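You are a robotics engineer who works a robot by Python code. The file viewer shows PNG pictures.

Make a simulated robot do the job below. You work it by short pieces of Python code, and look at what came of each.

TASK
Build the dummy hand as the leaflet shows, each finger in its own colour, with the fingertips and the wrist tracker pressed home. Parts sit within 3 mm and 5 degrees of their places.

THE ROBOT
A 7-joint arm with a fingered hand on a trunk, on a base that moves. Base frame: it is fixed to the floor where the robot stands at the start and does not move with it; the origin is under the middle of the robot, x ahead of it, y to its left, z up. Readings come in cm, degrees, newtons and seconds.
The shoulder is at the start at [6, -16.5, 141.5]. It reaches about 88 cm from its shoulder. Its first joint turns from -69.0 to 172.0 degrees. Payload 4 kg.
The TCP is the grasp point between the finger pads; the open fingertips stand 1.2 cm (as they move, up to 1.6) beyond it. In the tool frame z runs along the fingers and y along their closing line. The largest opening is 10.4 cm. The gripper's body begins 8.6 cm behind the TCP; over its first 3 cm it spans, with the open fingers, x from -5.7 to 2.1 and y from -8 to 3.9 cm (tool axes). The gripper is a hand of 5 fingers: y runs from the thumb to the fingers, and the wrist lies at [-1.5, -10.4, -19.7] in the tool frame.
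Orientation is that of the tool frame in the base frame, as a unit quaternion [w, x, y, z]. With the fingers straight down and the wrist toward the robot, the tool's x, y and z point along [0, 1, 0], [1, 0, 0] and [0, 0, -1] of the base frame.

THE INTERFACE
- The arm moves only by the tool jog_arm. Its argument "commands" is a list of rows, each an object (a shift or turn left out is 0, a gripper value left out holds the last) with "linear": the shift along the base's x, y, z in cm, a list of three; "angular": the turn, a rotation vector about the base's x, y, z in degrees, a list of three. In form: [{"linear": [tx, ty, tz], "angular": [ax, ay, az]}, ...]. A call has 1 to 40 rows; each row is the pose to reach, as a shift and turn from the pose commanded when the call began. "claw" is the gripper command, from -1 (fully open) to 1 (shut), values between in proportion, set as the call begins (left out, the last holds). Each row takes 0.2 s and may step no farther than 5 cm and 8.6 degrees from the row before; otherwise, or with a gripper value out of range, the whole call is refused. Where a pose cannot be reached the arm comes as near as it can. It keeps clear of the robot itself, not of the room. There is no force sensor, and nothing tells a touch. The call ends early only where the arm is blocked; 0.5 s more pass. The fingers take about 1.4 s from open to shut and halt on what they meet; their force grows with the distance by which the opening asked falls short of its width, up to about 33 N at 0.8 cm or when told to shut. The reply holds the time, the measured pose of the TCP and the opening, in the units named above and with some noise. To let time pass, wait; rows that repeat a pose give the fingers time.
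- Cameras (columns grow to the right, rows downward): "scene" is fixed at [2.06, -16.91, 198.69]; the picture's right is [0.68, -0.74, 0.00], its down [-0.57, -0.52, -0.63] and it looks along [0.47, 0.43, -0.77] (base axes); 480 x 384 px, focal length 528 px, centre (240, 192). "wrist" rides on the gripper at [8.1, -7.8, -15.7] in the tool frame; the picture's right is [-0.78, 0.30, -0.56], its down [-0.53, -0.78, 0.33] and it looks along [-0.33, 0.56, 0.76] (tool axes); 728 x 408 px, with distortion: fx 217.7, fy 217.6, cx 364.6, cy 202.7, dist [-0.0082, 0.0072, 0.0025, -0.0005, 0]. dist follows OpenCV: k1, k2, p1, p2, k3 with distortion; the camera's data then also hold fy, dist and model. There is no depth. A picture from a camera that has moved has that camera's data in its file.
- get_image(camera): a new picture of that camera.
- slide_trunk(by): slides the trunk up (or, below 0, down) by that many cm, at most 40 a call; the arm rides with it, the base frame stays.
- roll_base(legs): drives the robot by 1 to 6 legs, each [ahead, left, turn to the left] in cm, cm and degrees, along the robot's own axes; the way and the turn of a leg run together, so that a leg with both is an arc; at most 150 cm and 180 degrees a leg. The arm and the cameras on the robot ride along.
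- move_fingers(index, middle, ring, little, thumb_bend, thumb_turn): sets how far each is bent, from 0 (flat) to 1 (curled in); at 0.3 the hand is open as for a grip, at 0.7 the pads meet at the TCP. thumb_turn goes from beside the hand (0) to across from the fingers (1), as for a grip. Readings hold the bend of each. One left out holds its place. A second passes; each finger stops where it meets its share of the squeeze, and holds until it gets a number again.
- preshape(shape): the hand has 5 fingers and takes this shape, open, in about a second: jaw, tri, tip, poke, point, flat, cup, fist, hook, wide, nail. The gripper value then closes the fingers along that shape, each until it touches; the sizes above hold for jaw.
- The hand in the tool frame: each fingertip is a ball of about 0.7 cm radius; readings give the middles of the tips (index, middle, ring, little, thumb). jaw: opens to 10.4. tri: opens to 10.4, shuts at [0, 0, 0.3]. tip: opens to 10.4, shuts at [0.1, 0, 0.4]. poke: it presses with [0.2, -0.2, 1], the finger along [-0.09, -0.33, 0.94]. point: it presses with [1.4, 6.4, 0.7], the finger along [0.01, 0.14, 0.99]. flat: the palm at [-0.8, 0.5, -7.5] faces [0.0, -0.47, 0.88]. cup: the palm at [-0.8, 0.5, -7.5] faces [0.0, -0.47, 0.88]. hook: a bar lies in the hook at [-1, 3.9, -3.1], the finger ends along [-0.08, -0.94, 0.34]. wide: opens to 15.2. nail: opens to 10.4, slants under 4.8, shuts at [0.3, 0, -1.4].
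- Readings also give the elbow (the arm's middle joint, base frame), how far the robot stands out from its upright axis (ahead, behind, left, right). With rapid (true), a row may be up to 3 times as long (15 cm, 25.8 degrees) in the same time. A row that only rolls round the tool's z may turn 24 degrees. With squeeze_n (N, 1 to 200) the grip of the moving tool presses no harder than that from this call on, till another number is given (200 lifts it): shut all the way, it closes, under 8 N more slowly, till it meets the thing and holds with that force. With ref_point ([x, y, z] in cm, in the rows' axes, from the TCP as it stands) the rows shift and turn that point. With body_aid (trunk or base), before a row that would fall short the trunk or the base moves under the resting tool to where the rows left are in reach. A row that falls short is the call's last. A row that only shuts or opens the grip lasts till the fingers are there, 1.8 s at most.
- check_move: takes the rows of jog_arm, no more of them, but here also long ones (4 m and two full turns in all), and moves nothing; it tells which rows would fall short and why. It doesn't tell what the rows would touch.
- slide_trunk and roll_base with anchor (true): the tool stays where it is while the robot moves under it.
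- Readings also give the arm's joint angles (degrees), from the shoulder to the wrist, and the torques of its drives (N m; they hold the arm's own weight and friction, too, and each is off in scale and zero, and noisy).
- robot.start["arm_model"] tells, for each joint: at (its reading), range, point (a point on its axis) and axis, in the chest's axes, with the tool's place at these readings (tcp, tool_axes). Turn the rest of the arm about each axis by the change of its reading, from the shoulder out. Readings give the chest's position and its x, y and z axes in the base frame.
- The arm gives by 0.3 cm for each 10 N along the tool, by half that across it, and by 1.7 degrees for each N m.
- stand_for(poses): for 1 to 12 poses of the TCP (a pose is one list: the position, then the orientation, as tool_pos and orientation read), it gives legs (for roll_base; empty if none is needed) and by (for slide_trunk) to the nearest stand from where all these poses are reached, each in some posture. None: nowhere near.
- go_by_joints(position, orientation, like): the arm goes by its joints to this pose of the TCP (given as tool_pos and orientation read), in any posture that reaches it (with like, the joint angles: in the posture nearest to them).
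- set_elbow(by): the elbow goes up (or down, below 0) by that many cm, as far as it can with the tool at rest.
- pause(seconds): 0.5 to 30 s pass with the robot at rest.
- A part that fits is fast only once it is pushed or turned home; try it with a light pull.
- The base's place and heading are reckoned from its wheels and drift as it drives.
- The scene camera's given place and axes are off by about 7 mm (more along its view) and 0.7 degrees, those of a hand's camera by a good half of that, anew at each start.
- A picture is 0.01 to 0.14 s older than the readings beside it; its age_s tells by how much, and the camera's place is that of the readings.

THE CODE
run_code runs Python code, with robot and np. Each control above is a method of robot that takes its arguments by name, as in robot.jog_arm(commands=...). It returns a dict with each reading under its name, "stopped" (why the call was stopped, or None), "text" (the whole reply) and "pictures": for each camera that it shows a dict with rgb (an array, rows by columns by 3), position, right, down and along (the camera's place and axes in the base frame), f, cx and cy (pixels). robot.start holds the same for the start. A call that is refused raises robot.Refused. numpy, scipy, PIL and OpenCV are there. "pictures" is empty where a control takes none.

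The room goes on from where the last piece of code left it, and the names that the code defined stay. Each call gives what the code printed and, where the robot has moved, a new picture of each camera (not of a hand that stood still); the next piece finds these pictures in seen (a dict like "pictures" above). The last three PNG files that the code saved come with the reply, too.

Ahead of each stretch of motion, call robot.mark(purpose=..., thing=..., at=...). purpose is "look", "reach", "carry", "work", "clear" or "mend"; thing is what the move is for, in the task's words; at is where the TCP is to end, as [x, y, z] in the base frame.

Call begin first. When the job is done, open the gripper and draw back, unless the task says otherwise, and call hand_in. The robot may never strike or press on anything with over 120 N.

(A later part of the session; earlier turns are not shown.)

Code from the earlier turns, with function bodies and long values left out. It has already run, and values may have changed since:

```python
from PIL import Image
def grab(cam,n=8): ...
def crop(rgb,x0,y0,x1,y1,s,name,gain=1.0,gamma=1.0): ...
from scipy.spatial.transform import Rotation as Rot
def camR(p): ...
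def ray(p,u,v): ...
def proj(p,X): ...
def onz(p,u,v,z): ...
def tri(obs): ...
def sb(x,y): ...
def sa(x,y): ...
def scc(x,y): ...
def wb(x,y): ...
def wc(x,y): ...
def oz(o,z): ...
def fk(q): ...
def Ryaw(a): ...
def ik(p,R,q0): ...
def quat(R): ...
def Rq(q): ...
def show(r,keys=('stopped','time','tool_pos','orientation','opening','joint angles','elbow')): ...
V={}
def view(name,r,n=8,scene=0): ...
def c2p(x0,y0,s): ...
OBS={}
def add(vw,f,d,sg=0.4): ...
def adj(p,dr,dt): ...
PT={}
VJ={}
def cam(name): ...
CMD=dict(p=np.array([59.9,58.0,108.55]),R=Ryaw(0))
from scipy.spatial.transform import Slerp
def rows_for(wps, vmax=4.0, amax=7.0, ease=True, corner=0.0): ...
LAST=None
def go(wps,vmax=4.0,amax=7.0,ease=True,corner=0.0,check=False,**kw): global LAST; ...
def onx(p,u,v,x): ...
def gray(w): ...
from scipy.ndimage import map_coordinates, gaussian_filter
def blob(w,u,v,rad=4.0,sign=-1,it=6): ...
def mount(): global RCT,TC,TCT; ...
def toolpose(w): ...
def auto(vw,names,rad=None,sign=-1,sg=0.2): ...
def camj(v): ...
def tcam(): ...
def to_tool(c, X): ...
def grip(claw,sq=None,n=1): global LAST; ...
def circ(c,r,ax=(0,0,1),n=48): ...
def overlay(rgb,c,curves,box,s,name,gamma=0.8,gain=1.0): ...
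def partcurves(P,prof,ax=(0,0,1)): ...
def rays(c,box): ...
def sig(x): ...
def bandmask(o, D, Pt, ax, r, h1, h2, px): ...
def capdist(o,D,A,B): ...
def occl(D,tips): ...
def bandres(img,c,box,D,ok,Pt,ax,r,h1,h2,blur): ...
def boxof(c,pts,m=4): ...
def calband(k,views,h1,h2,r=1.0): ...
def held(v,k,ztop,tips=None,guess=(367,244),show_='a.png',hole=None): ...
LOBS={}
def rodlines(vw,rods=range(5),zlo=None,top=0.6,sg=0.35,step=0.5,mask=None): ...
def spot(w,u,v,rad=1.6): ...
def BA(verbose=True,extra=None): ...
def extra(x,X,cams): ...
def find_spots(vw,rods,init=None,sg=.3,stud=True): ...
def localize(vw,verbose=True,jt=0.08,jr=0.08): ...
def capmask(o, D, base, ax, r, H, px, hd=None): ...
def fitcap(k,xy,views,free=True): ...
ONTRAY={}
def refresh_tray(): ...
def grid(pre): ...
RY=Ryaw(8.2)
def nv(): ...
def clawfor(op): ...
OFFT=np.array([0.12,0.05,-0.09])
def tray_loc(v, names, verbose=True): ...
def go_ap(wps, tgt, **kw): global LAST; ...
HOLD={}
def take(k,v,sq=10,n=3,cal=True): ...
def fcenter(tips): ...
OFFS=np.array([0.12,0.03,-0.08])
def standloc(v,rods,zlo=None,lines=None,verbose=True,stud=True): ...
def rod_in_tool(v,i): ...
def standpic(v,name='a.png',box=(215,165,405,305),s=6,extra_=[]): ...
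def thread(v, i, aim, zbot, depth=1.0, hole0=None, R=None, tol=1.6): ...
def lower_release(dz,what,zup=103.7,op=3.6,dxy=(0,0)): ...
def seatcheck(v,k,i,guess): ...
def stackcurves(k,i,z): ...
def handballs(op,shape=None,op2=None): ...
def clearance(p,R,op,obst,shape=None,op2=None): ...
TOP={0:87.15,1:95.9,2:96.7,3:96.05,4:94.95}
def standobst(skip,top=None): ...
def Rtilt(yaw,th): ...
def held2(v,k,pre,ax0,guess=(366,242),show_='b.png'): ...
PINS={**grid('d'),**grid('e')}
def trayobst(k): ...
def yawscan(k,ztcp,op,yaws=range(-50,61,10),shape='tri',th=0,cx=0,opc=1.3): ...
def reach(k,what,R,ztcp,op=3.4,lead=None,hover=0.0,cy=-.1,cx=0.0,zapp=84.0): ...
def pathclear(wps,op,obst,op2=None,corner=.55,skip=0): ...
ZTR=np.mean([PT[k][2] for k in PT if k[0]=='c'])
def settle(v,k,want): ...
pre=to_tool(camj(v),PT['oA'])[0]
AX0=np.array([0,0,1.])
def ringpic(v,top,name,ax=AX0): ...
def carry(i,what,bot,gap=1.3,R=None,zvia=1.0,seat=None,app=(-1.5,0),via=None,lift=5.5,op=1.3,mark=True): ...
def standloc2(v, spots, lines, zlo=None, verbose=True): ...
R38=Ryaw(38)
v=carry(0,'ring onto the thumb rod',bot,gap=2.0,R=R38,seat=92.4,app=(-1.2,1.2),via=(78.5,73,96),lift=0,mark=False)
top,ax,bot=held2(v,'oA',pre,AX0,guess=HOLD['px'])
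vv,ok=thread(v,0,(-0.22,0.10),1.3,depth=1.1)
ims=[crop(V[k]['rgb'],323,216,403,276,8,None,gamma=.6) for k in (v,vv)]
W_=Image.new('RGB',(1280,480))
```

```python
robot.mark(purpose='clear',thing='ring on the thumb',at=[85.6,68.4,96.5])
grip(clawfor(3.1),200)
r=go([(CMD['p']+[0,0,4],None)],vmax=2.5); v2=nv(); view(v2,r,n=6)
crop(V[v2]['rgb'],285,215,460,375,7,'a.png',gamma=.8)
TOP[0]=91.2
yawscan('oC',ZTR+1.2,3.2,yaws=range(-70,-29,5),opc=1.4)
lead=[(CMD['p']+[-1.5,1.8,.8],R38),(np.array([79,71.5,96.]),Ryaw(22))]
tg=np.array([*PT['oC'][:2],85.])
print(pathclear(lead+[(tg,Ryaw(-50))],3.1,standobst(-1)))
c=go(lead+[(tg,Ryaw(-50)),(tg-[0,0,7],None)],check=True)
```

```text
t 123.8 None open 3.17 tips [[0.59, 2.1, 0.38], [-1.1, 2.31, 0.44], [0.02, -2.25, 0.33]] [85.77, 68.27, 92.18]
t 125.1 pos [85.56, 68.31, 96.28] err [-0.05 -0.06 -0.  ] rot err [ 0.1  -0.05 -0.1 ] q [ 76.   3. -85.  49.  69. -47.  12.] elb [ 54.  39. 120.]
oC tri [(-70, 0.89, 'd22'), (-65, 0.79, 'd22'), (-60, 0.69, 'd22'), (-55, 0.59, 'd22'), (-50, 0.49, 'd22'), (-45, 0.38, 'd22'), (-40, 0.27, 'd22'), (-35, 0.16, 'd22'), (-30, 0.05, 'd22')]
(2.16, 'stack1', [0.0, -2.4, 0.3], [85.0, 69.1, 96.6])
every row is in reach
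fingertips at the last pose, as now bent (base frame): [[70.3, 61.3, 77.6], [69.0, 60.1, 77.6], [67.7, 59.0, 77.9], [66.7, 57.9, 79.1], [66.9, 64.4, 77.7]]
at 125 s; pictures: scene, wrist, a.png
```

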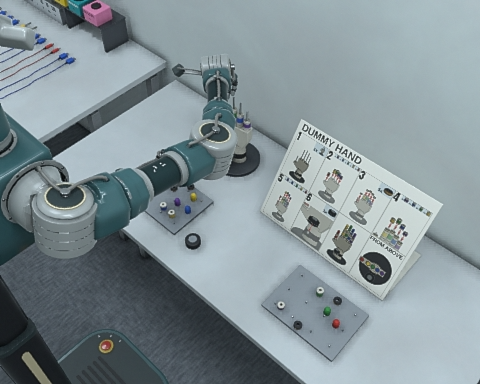

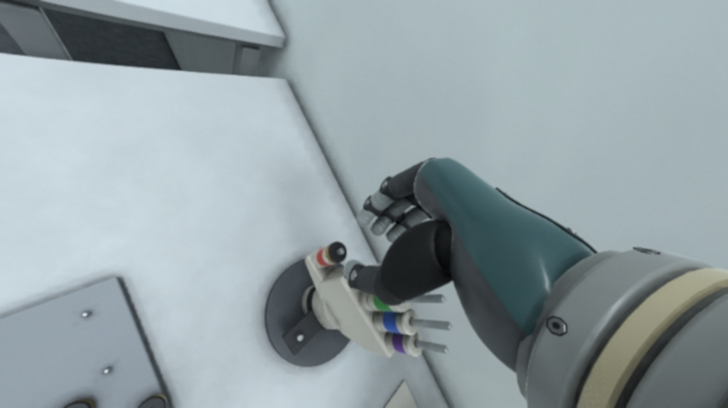

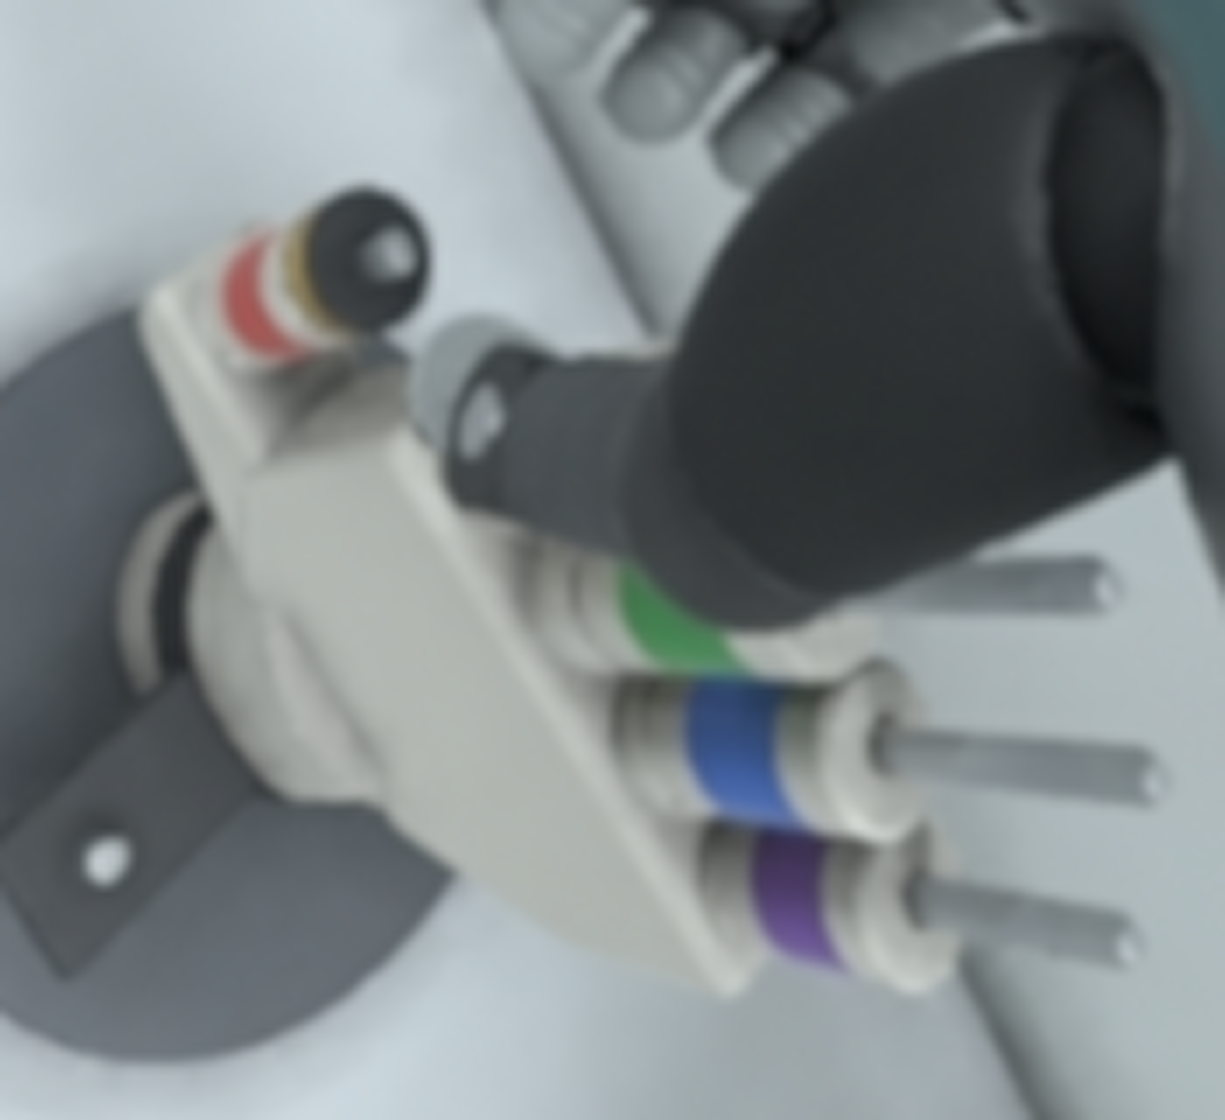

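```python
R=Ryaw(-50); tgt=np.array([*PT['oC'][:2],ZTR+1.25])-R@[0,-.1,0]-OFFT
robot.mark(purpose='reach',thing='ring for the little finger',at=tgt.round(1).tolist())
r=go(lead+[(tgt+[0,0,7.5],R)],corner=.55)
r=robot.preshape(shape='tri'); SHAPE='tri'
r=go([(tgt+[0,0,2.6],None)],vmax=.8,claw=clawfor(3.2),squeeze_n=200); print(r['fingertips'],r['opening'])
v=nv(); view(v,r,n=8)
tray_loc(v,['oC']); 
cu=partcurves(PT['oC'],[(0,.3,'red'),(.2,1.05,'red')])+[(np.array([p]),'yellow') for k,p in PINS.items() if k[0]=='d']
overlay(V[v]['rgb'],camj(v),cu,(270,170,450,350),6,'a.png',gamma=.7)
```

```text
t 128.5 pos [68.28, 62.43, 85.55] err [ 0.03 -0.06 -0.18] rot err [0.18 0.19 0.13] q [  62.    3.  -92.   77.   33. -103.  126.] elb [ 52.  39. 112.]
t 132.1 pos [68.43, 62.42, 80.83] err [ 0.18 -0.07 -0.  ] rot err [0.18 0.19 0.13] q [ 58.   1. -94.  70.  30. -97. 126.] elb [ 50.  40. 109.]
[[0.86, 2.31, 0.36], [-0.91, 2.33, 0.46], [-2.56, -0.63, -5.41], [-3.59, -0.81, -6.2], [0.01, -2.44, 0.32]] 3.35
loc v46 [0.01 0.01 0.  ] [-0.01  0.04 -0.01] {'oC': [-0.0, 0.0]} lines 0
at 132 s; pictures: scene, wrist, a.png
```

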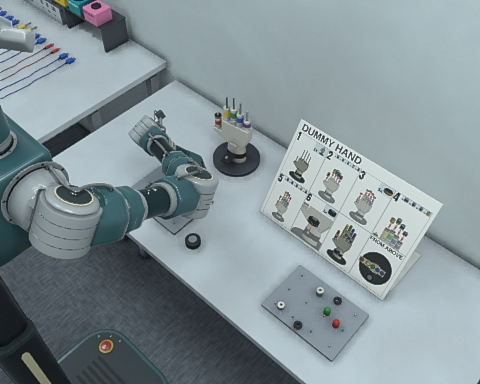

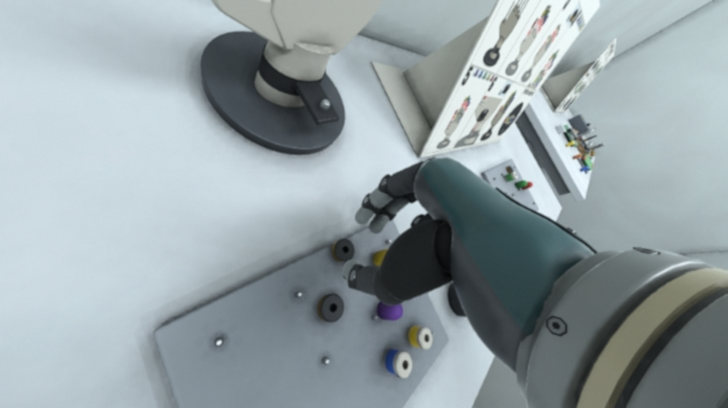

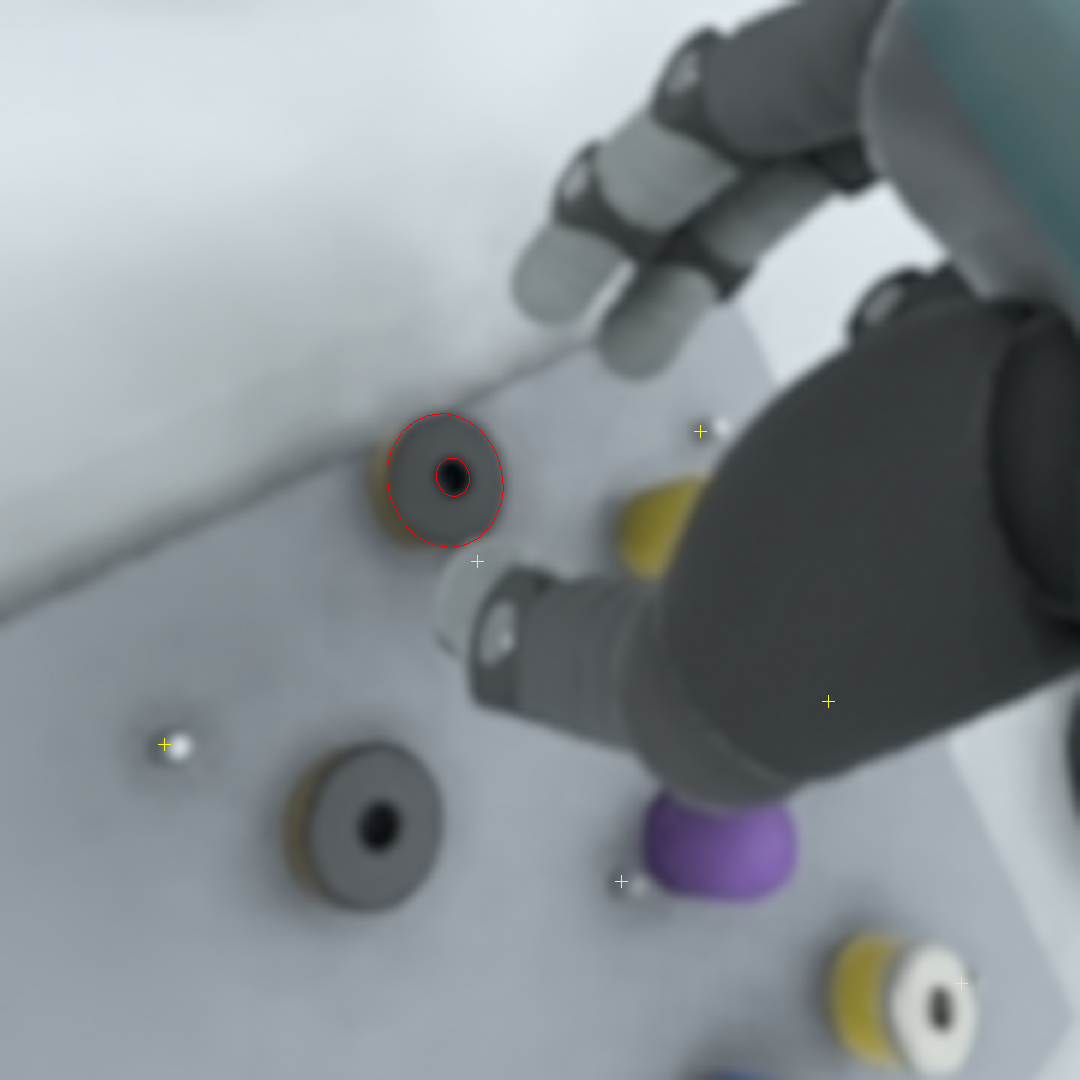

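```python
tray_loc(v,['oB','Bm','Ym']); vC=v
def ringpick(v,k,others,what,at):
    v=settle(v,k,(0,-.08,.14))
    tray_loc(v,[k]+others); pre=to_tool(camj(v),PT[k])[0]; print('pre',pre)
    r=grip(1,10,3); del ONTRAY[k]
    robot.mark(purpose='carry',thing=what,at=at)
    r=go([(CMD['p']+[0,0,5],None)],vmax=1.6); v3=nv(); view(v3,r,n=8); print([r['fingertips'][j] for j in(0,1,4)],fcenter(r['fingertips']),r['opening'])
    top,ax,bot=held2(v3,k,pre,AX0,guess=proj(tcam(),pre)[0]); ringpic(v,pre,'a.png'); ringpic(v3,top,'b.png')
    return pre,top,v3
pre,top,v3=ringpick(v,'oC',['oB'],'ring onto the little finger rod',[87.3,57.9,96.8])
```

```text
loc v46 [ 0.    0.02 -0.03] [-0.03  0.07  0.1 ] {'oC': [0.1, -0.0], 'oB': [0.3, 0.2], 'Bm': [-0.2, -0.1], 'Ym': [-0.2, 0.0]} lines 0
now [ 0.15 -0.18  2.72] move [ 0.06  0.17 -2.58]
t 133.4 pos [68.4, 62.71, 78.23] err [ 0.1   0.05 -0.02] rot err [0.22 0.08 0.13] q [ 56.  -1. -96.  65.  29. -94. 126.] elb [ 49.  41. 109.]
tips [[0.86, 2.31, 0.36], [-0.91, 2.33, 0.46], [-2.56, -0.63, -5.41], [-3.59, -0.81, -6.2], [0.01, -2.44, 0.32]]
loc v47 [ 0.03 -0.01  0.01] [ 0.06  0.11 -0.06] {'oC': [-0.1, -0.1], 'oB': [0.1, 0.2]} lines 0
pre [ 0.03 -0.04  0.23]
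t 135.1 None open 1.46 tips [[0.85, 1.38, 0.37], [-0.81, 1.51, 0.39], [0.09, -1.45, 0.34]] [68.44, 62.74, 78.23]
t 136.4 pos [68.46, 62.62, 83.29] err [ 0.16 -0.04  0.04] rot err [0.22 0.08 0.13] q [  59.    2.  -92.   73.   31. -100.  126.] elb [ 51.  40. 111.]
[[0.77, 1.34, 0.3], [-0.91, 1.42, 0.41], [0.09, -1.45, 0.34]] [-0.13  0.08  1.55] 1.54
v48 hole px [363.02 243.45] top [-0.15  0.04  0.23]
at 136 s; pictures: scene, wrist, a.png, b.png
```

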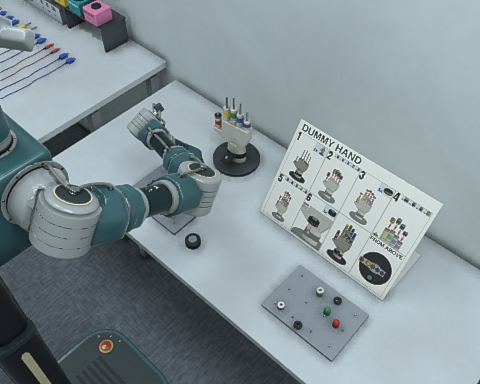

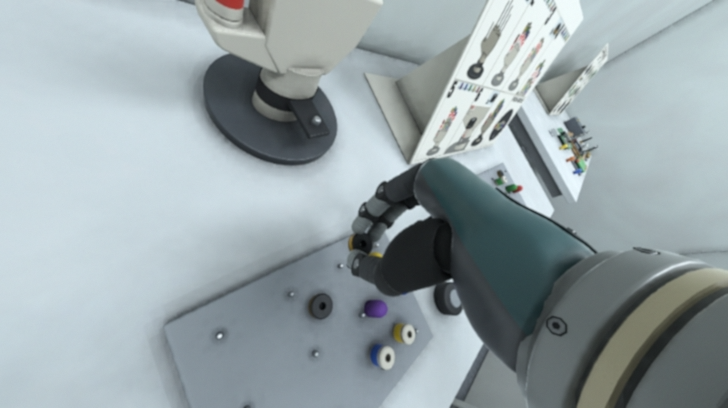

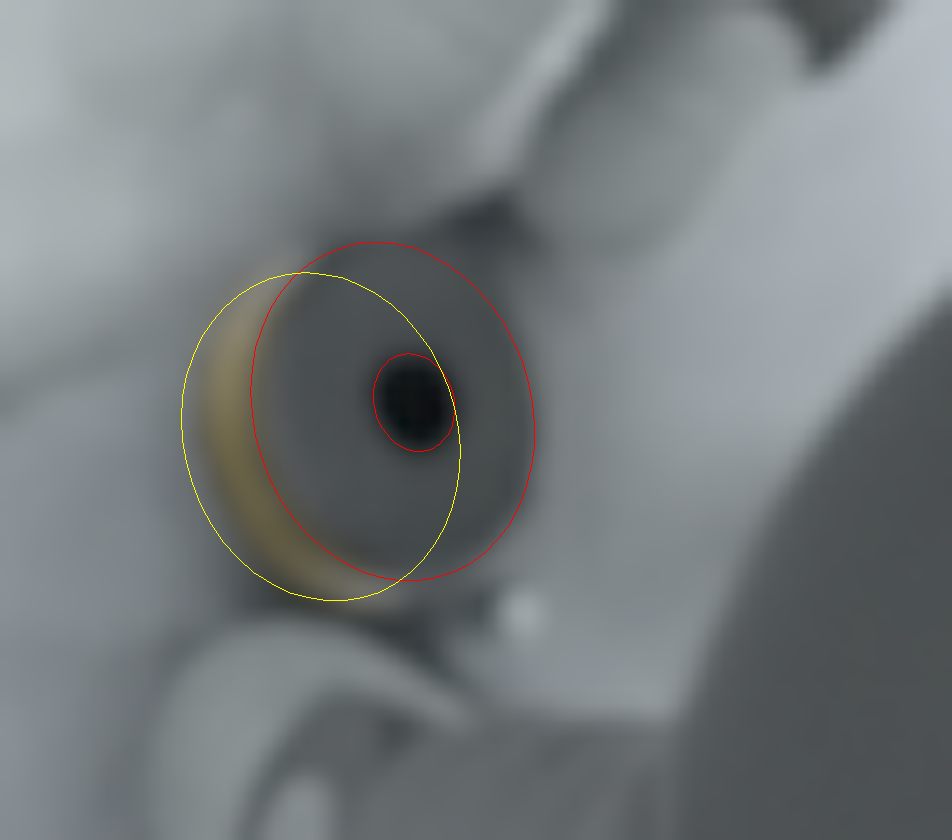

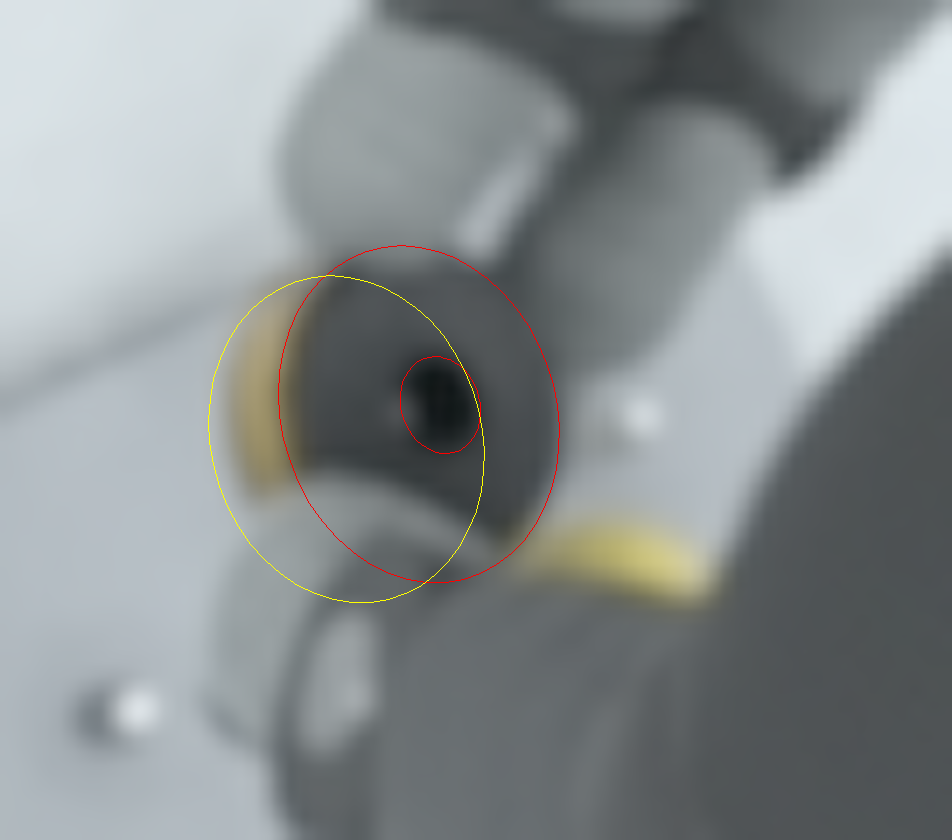

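```python
def pair(vs,name,box=(303,206,403,286),s=6,gamma=.65):
    ims=[crop(V[k]['rgb'],*box,s,None,gamma=gamma) for k in vs]; W_=Image.new('RGB',(ims[0].width*len(ims),ims[0].height))
    for j,im in enumerate(ims): W_.paste(im,(j*im.width,0))
    W_.save(name)
def ringshift(va,vb,top):
    # shift of the dark ring's outline between two held views (pixels), by the darkness of its face
    t=tcam(); box=boxof(t,circ(top+[0,0,.2],1.05),4); out=[]
    for k in(va,vb):
        g=gray(V[k])[box[1]:box[3],box[0]:box[2]]; out.append(np.clip(55-g,0,25).astype(np.float32))
    m=[np.array([(o*np.arange(o.shape[1])).sum(),(o.T*np.arange(o.shape[0])).sum()])/o.sum() for o in out]; return m[1]-m[0]
v=carry(4,'ring onto the little finger rod',top+[0,0,1.05],gap=2.0,lift=0,mark=False,via=(79,58,100.5))
held2(v,'oC',pre,AX0,guess=HOLD['px']); print(ringshift(v3,v,top)); ringpic(v,top,'b.png')
standloc2(v,[0,1,2,3,4],[1,2,3,4]); print('rod',rod_in_tool(v,4),'raw',to_tool(cam(v),PT['t4']+[0,0,.1]))
standpic(v,box=(215,185,395,320),s=7)
```

```text
path clearance (0.82, 'rod3', [0.9, 1.4, 0.4], [85.2, 58.0, 101.6])
t 139.3 pos [87.34, 57.88, 101.39] err [ 0.2  -0.09 -0.04] rot err [0.23 0.26 0.24] q [ 81.  15. -86.  64.  55. -61.  49.] elb [ 55.  32. 123.]
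tips [[0.78, 1.34, 0.42], [-0.85, 1.53, 0.46], [-2.52, -0.36, -6.49], [-3.67, -0.42, -7.06], [-0.03, -1.54, 0.27]]
v49 hole px [363.18 243.22] top [-0.15  0.06  0.23]
[-1.17 -0.42]
loc v49 [ 0.05 -0.09  0.04] [ 0.    0.01 -0.03] {'stud': [-0.1, -0.5], 'h0': [0.7, 0.8], 'h1': [-0.4, -0.4], 'h2': [-0.3, -0.1], 'h3': [0.0, -0.2], 'h4': [0.1, -0.4]} lines 18
rod [-0.08  0.03  3.32] raw [[-0.11  0.01  3.29]]
at 139 s; pictures: scene, wrist, b.png, a.png
```

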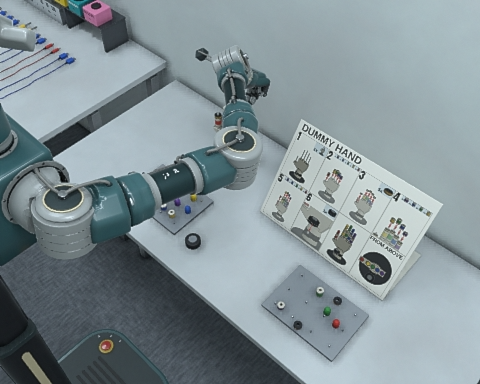

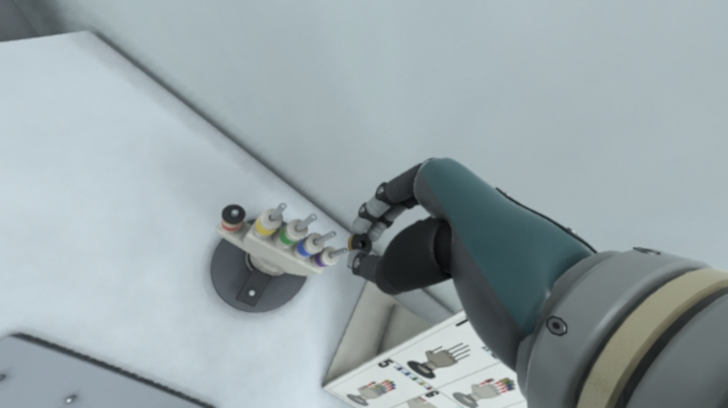

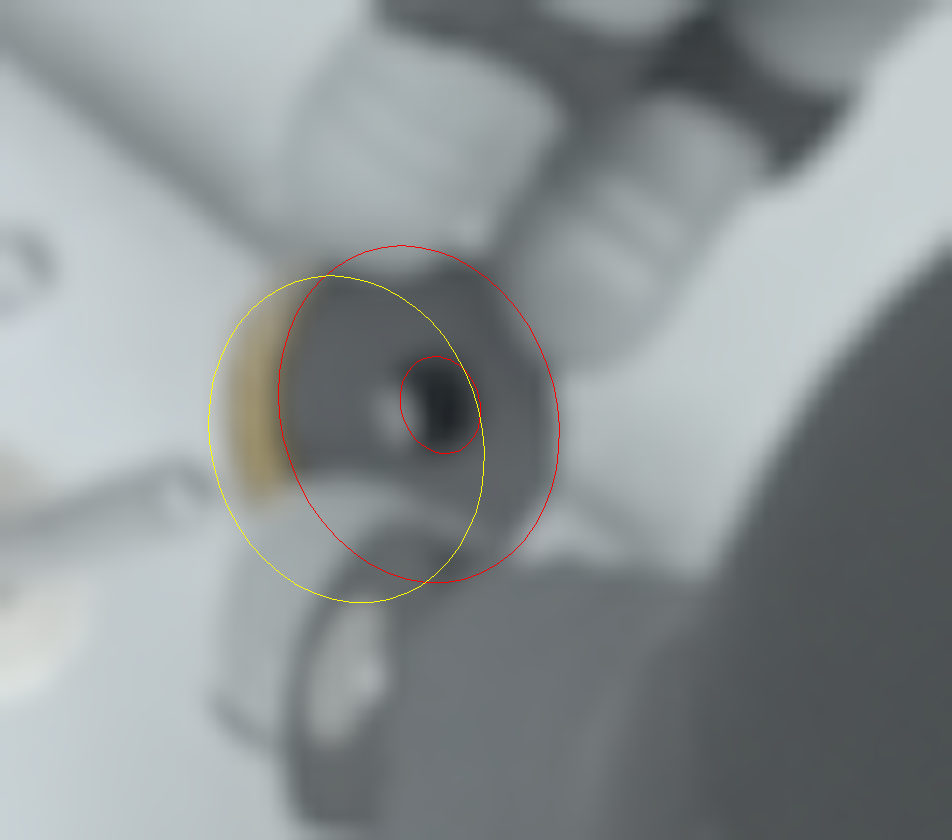

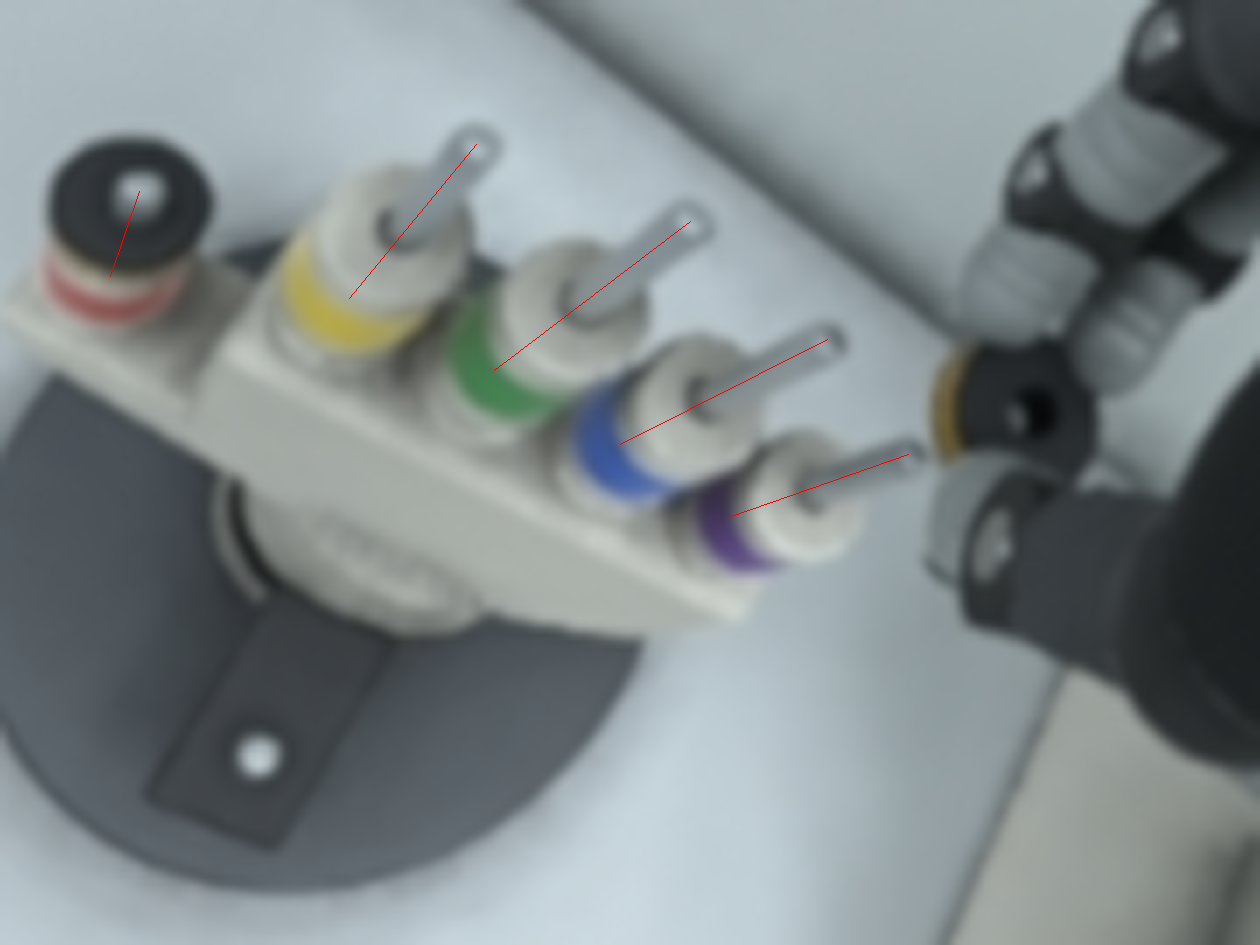

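```python
def rodshows(va,vb,top):
    uv=proj(tcam(),top)[0]; s=np.arange(-1.5,1.6,.5); X,Y=np.meshgrid(s,s)
    a,b=[map_coordinates(gray(V[k]),[uv[1]+Y,uv[0]+X],order=1).mean() for k in(va,vb)]; print('bore brightness',round(a),round(b)); return b>a+25
def ringplace(v,i,top,zrel,what,op=3.2,aim=None):
    vv,_=thread(v,i,top[:2] if aim is None else aim,top[2]+1.05,depth=1.4)
    if rodshows(v,vv,top):
        v1,v2=lower_release(CMD['p'][2]-zrel,what,op=op,zup=102.6 if i<4 else 102.0); pair([vv,v1],'a.png'); crop(V[v2]['rgb'],215,185,405,330,6,'b.png'); return True
    pair([v,vv],'a.png'); return False
ok=ringplace(v,4,top,TOP[4]+1.3+.35,'ring on the little finger',aim=(-.12,.04))
if ok: TOP[4]+=.9
yawscan('oB',ZTR+1.2,3.2,yaws=range(-50,11,5),opc=1.4)
```

```text
corr [-0.01  0.04 -2.04]
t 141.3 pos [87.42, 57.96, 98.01] err [ 0.29 -0.06  0.01] rot err [0.31 0.18 0.08] q [ 79.  15. -89.  63.  54. -57.  50.] elb [ 55.  32. 122.]
tips [[0.78, 1.34, 0.42], [-0.87, 1.39, 0.38], [-0.03, -1.54, 0.27]] [31.32, 0.3, 7.33, 0.14, -0.32, 0.44, 0.07]
bore brightness 14 81
t 142.1 pos [87.34, 58.14, 96.15] err [ 0.21  0.12 -0.2 ] rot err [0.15 0.17 0.08] q [ 78.  14. -89.  61.  52. -56.  50.] elb [ 54.  33. 121.]
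tips [[0.78, 1.34, 0.42], [-0.87, 1.39, 0.38], [-0.03, -1.54, 0.27]]
t 143.8 None open 3.02 tips [[0.82, 2.28, 0.4], [-0.9, 2.3, 0.36], [-0.04, -2.39, 0.34]] [87.35, 58.17, 96.15]
t 145.1 pos [87.13, 58.02, 101.84] err [-0.    0.   -0.16] rot err [0.31 0.18 0.08] q [ 82.  15. -86.  65.  55. -61.  49.] elb [ 55.  32. 123.]
oB tri [(-50, 0.66, 'd11'), (-45, 0.54, 'd11'), (-40, 0.43, 'd11'), (-35, 0.37, 'd11'), (-30, 0.35, 'd11'), (-25, 0.39, 'd11'), (-20, 0.46, 'd11'), (-15, 0.58, 'd11'), (-10, 0.65, 'd21'), (-5, 0.48, 'd21'), (0, 0.29, 'd21'), (5, 0.08, 'd21'), (10, -0.1, 'd21')]
at 145 s; pictures: scene, wrist, a.png, b.png
```

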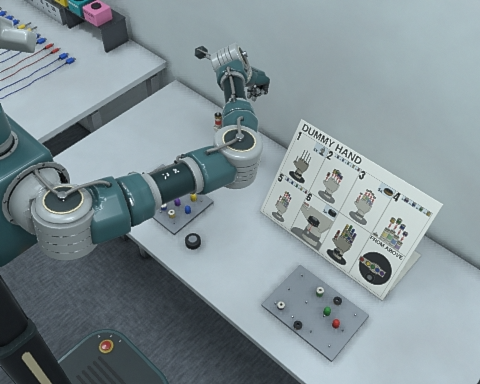

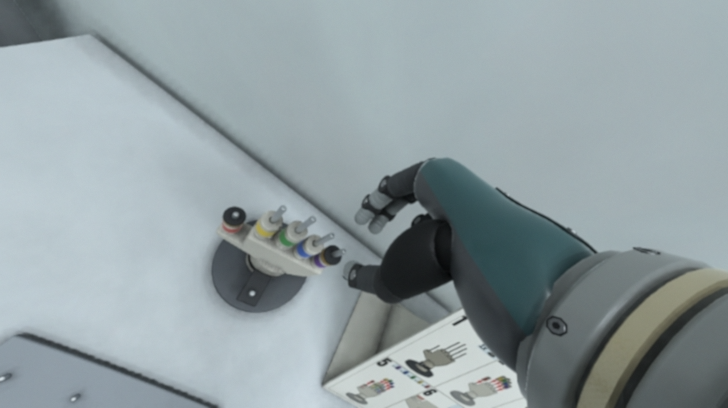

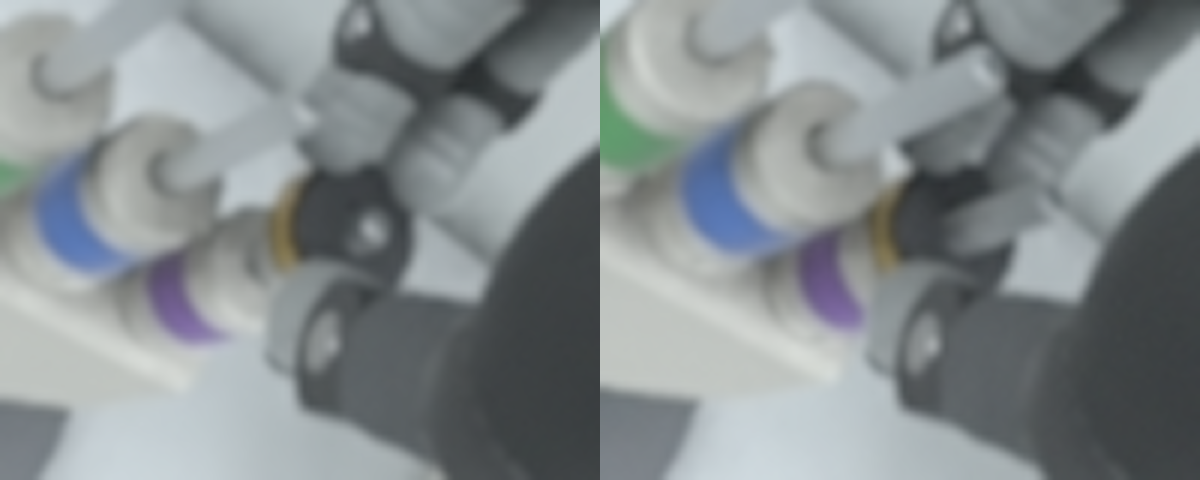

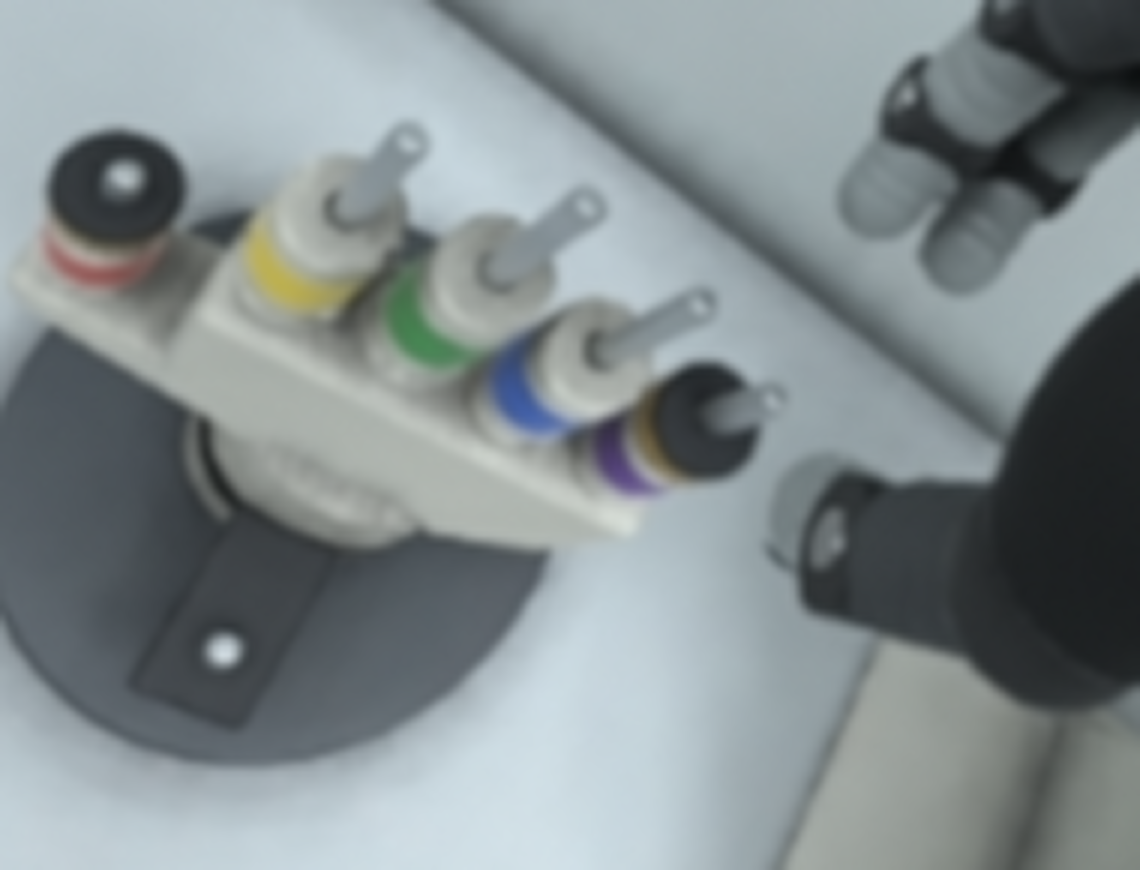

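```python
def reach(k,what,R,ztcp,op=3.4,lead=None,hover=0.0,cy=-.1,cx=0.0,zapp=84.0):
    x,y,r_,zt=ONTRAY[k]; tgt=np.array([x,y,ztcp])-R@[cx,cy,0]-OFFT
    p0=CMD['p']; wps=[]
    if lead is None and p0[0]>80: wps.append((np.array([79,p0[1]+np.clip((y-p0[1])*.15,-6,6),p0[2]-.3]),Slerp([0,1],Rot.from_matrix([CMD['R'],R]))(.15).as_matrix()))
    elif lead: wps+=lead
    wps+=[(np.array([*tgt[:2],max(tgt[2]+5,zapp)]),R),(tgt+[0,0,max(hover,1.8)],None)]
    c=pathclear(wps,op,standobst(-1)); c2=pathclear(wps,op,trayobst(k)); print('path clearance',c,c2); assert c[0]>.25 and c2[0]>.1
    robot.mark(purpose='reach',thing=what,at=tgt.round(1).tolist())
    r=go(wps,corner=.55,claw=clawfor(op),squeeze_n=200) if hover else go_ap(wps,tgt,claw=clawfor(op),squeeze_n=200)
    v=nv(); view(v,r,n=8); return v
v=reach('oB','ring for the ring finger',Ryaw(-12),ZTR+1.25,op=3.2,hover=1.8)
tray_loc(v,['oB'])
pre,top,v3=ringpick(v,'oB',[],'ring onto the ring finger rod',[87,60.2,97.6])
```

```text
path clearance (0.83, 'rod3', [0.9, 2.3, 0.4], [84.2, 58.4, 101.9]) (1.81, 'd11', [0.0, -2.4, 0.3], [64.4, 65.8, 80.0])
t 147.8 pos [64.39, 65.66, 79.92] err [-0.02 -0.11 -0.11] rot err [ 0.02  0.16 -0.02] q [  58.    8. -102.   86.   22.  -82.  107.] elb [ 50.  36. 110.]
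loc v53 [ 0.03 -0.    0.  ] [ 0.    0.09 -0.01] {'oB': [0.0, 0.1]} lines 0
now [0.2  0.06 2.  ] move [ 0.18  0.17 -1.86]
t 148.9 pos [64.56, 66.0, 78.28] err [-0.03  0.06  0.11] rot err [ 0.02  0.16 -0.02] q [  57.    7. -102.   83.   20.  -80.  107.] elb [ 50.  37. 109.]
tips [[0.82, 2.28, 0.4], [-0.9, 2.3, 0.36], [-2.46, -0.75, -5.51], [-3.65, -0.81, -6.04], [-0.04, -2.39, 0.34]]
loc v54 [-0.03 -0.01  0.  ] [ 0.04 -0.11  0.02] {'oB': [0.0, -0.1]} lines 0
pre [-0.08 -0.09  0.24]
t 150.0 None open 1.05 tips [[0.88, 1.09, 0.49], [-0.83, 1.39, 0.39], [0.01, -1.72, 0.42]] [64.71, 66.04, 78.24]
t 151.5 pos [64.75, 66.02, 83.09] err [ 0.16  0.08 -0.08] rot err [ 0.02  0.16 -0.02] q [  61.    9. -100.   90.   24.  -85.  106.] elb [ 51.  36. 112.]
[[0.81, 1.24, 0.41], [-0.82, 1.36, 0.48], [0.02, -1.4, 0.34]] [-0.1   0.07  1.48] 0.99
v55 hole px [363.32 244.39] top [-0.21 -0.02  0.24]
at 151 s; pictures: scene, wrist, a.png, b.png
```

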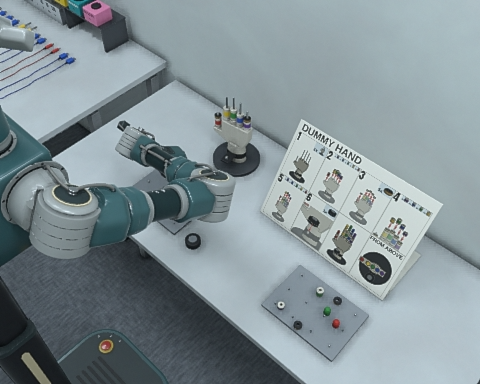

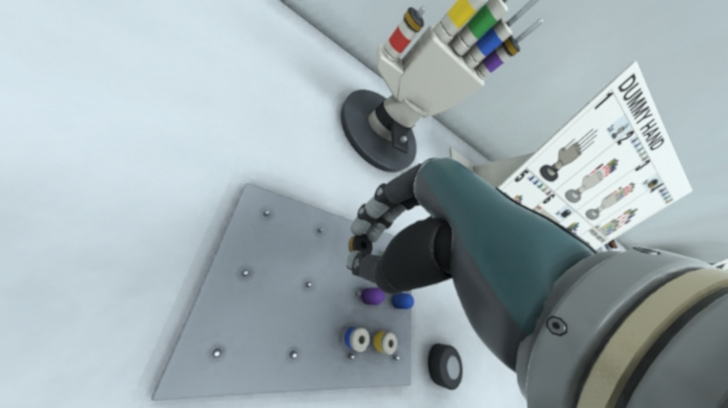

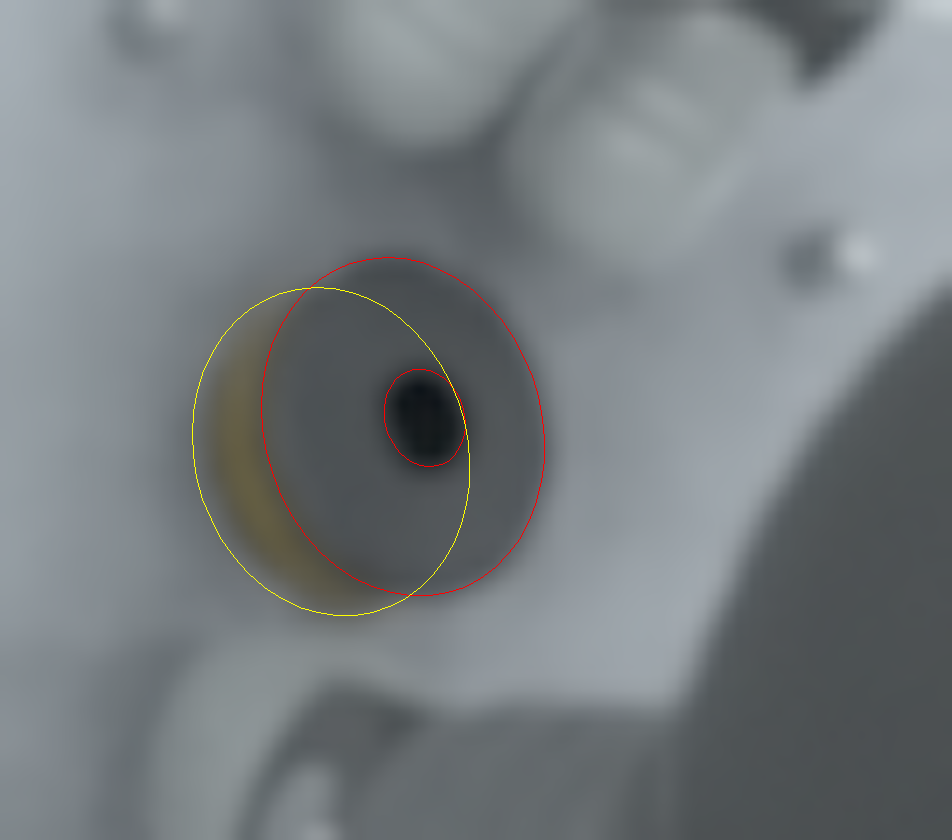

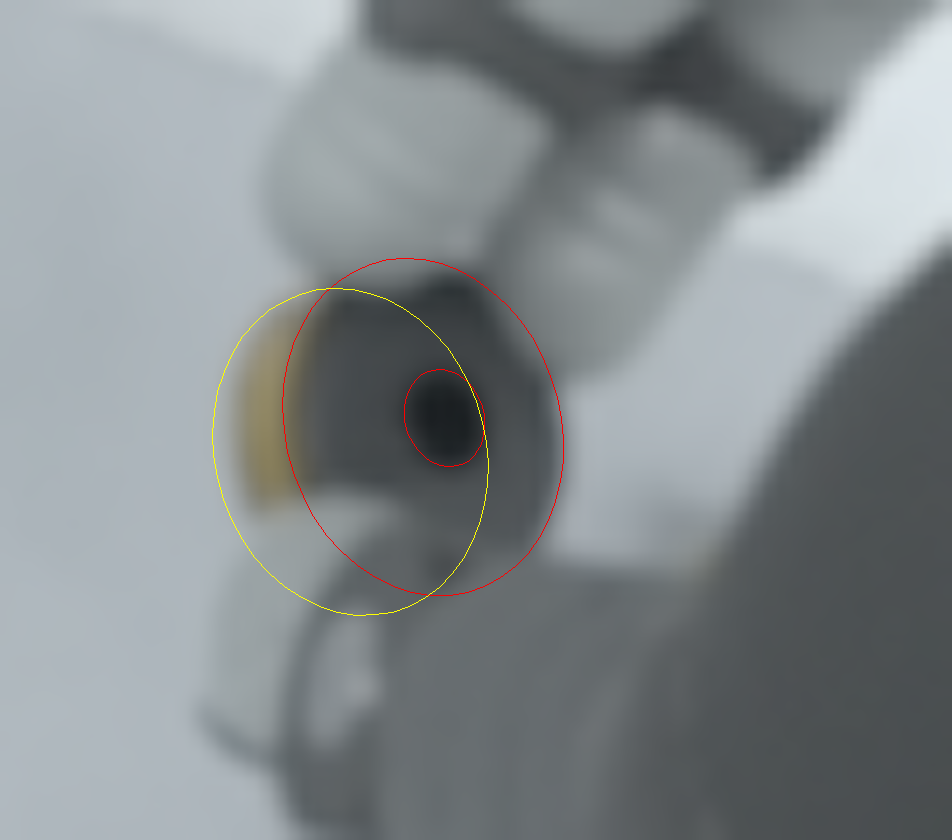

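```python
def ringgo(i,k,pre,top,v3,what,via=None,zrel=None,spots=None,lines=None):
    px0=HOLD['px'].copy()
    v=carry(i,what,top+[0,0,1.05],gap=2.0,lift=0,mark=False,via=via)
    t2,_,_=held2(v,k,pre,AX0,guess=px0); ringpic(v,top,'c.png')
    standloc2(v,spots or list(range(i+1)),lines or list(range(1,i+1))); print('rod',rod_in_tool(v,i),'raw',to_tool(cam(v),PT['t%d'%i]+[0,0,.1]))
    if np.linalg.norm(HOLD['px']-px0)>1.2 or np.linalg.norm(VJ[v][3:])>.22: standpic(v,box=(215,185,405,330),s=6); print('look first'); return v,False
    aim=(top[:2]+t2[:2])/2+[.02,0]
    ok=ringplace(v,i,top,zrel or TOP[i]+1.65,what.replace('onto','on').replace(' rod',''),aim=aim)
    if ok: TOP[i]+=.9
    return v,ok
v,ok=ringgo(3,'oB',pre,top,v3,'ring onto the ring finger rod',via=(79,61,102.3)); print(ok)
```

```text
path clearance (1.59, 'rod2', [0.9, 1.4, 0.4], [85.0, 60.5, 103.5])
t 153.9 pos [86.92, 60.49, 103.27] err [0.04 0.1  0.01] rot err [ 0.24  0.1  -0.01] q [ 82.  12. -86.  64.  55. -63.  50.] elb [ 55.  34. 124.]
tips [[0.88, 1.11, 0.43], [-0.82, 1.4, 0.43], [-2.5, -0.43, -6.63], [-3.68, -0.63, -6.96], [0.02, -1.4, 0.34]]
v56 hole px [363.51 244.54] top [-0.23 -0.02  0.24]
loc v56 [-0.02  0.04 -0.01] [-0.05 -0.07 -0.04] {'stud': [0.2, -0.0], 'h0': [-0.4, -0.1], 'h1': [0.0, -0.2], 'h2': [0.0, -0.5], 'h3': [-0.4, -0.4]} lines 6
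rod [-0.23 -0.    3.38] raw [[-0.12  0.02  3.36]]
corr [ 0.02 -0.02 -2.09]
t 155.7 pos [86.85, 60.34, 99.65] err [-0.05 -0.03 -0.13] rot err [ 0.25 -0.06 -0.01] q [ 80.  12. -88.  62.  53. -60.  52.] elb [ 55.  34. 123.]
tips [[0.88, 1.11, 0.43], [-0.82, 1.4, 0.43], [0.01, -1.54, 0.42]] [30.6, 0.23, 7.02, 0.3, -0.38, 0.41, 0.1]
bore brightness 13 63
t 156.9 pos [86.99, 60.48, 97.55] err [0.09 0.11 0.05] rot err [ 0.25 -0.06 -0.01] q [ 78.  11. -88.  61.  52. -58.  52.] elb [ 54.  34. 121.]
tips [[0.88, 1.11, 0.43], [-0.86, 1.4, 0.43], [0.01, -1.54, 0.42]]
t 158.5 None open 3.26 tips [[0.91, 2.27, 0.42], [-0.98, 2.35, 0.33], [-0.07, -2.4, 0.33]] [86.99, 60.48, 97.56]
t 159.7 pos [86.97, 60.28, 102.61] err [ 0.07 -0.09  0.01] rot err [ 0.25 -0.06 -0.01] q [ 82.  12. -86.  64.  54. -62.  50.] elb [ 55.  34. 124.]
True
at 160 s; pictures: scene, wrist, c.png, a.png, b.png
```

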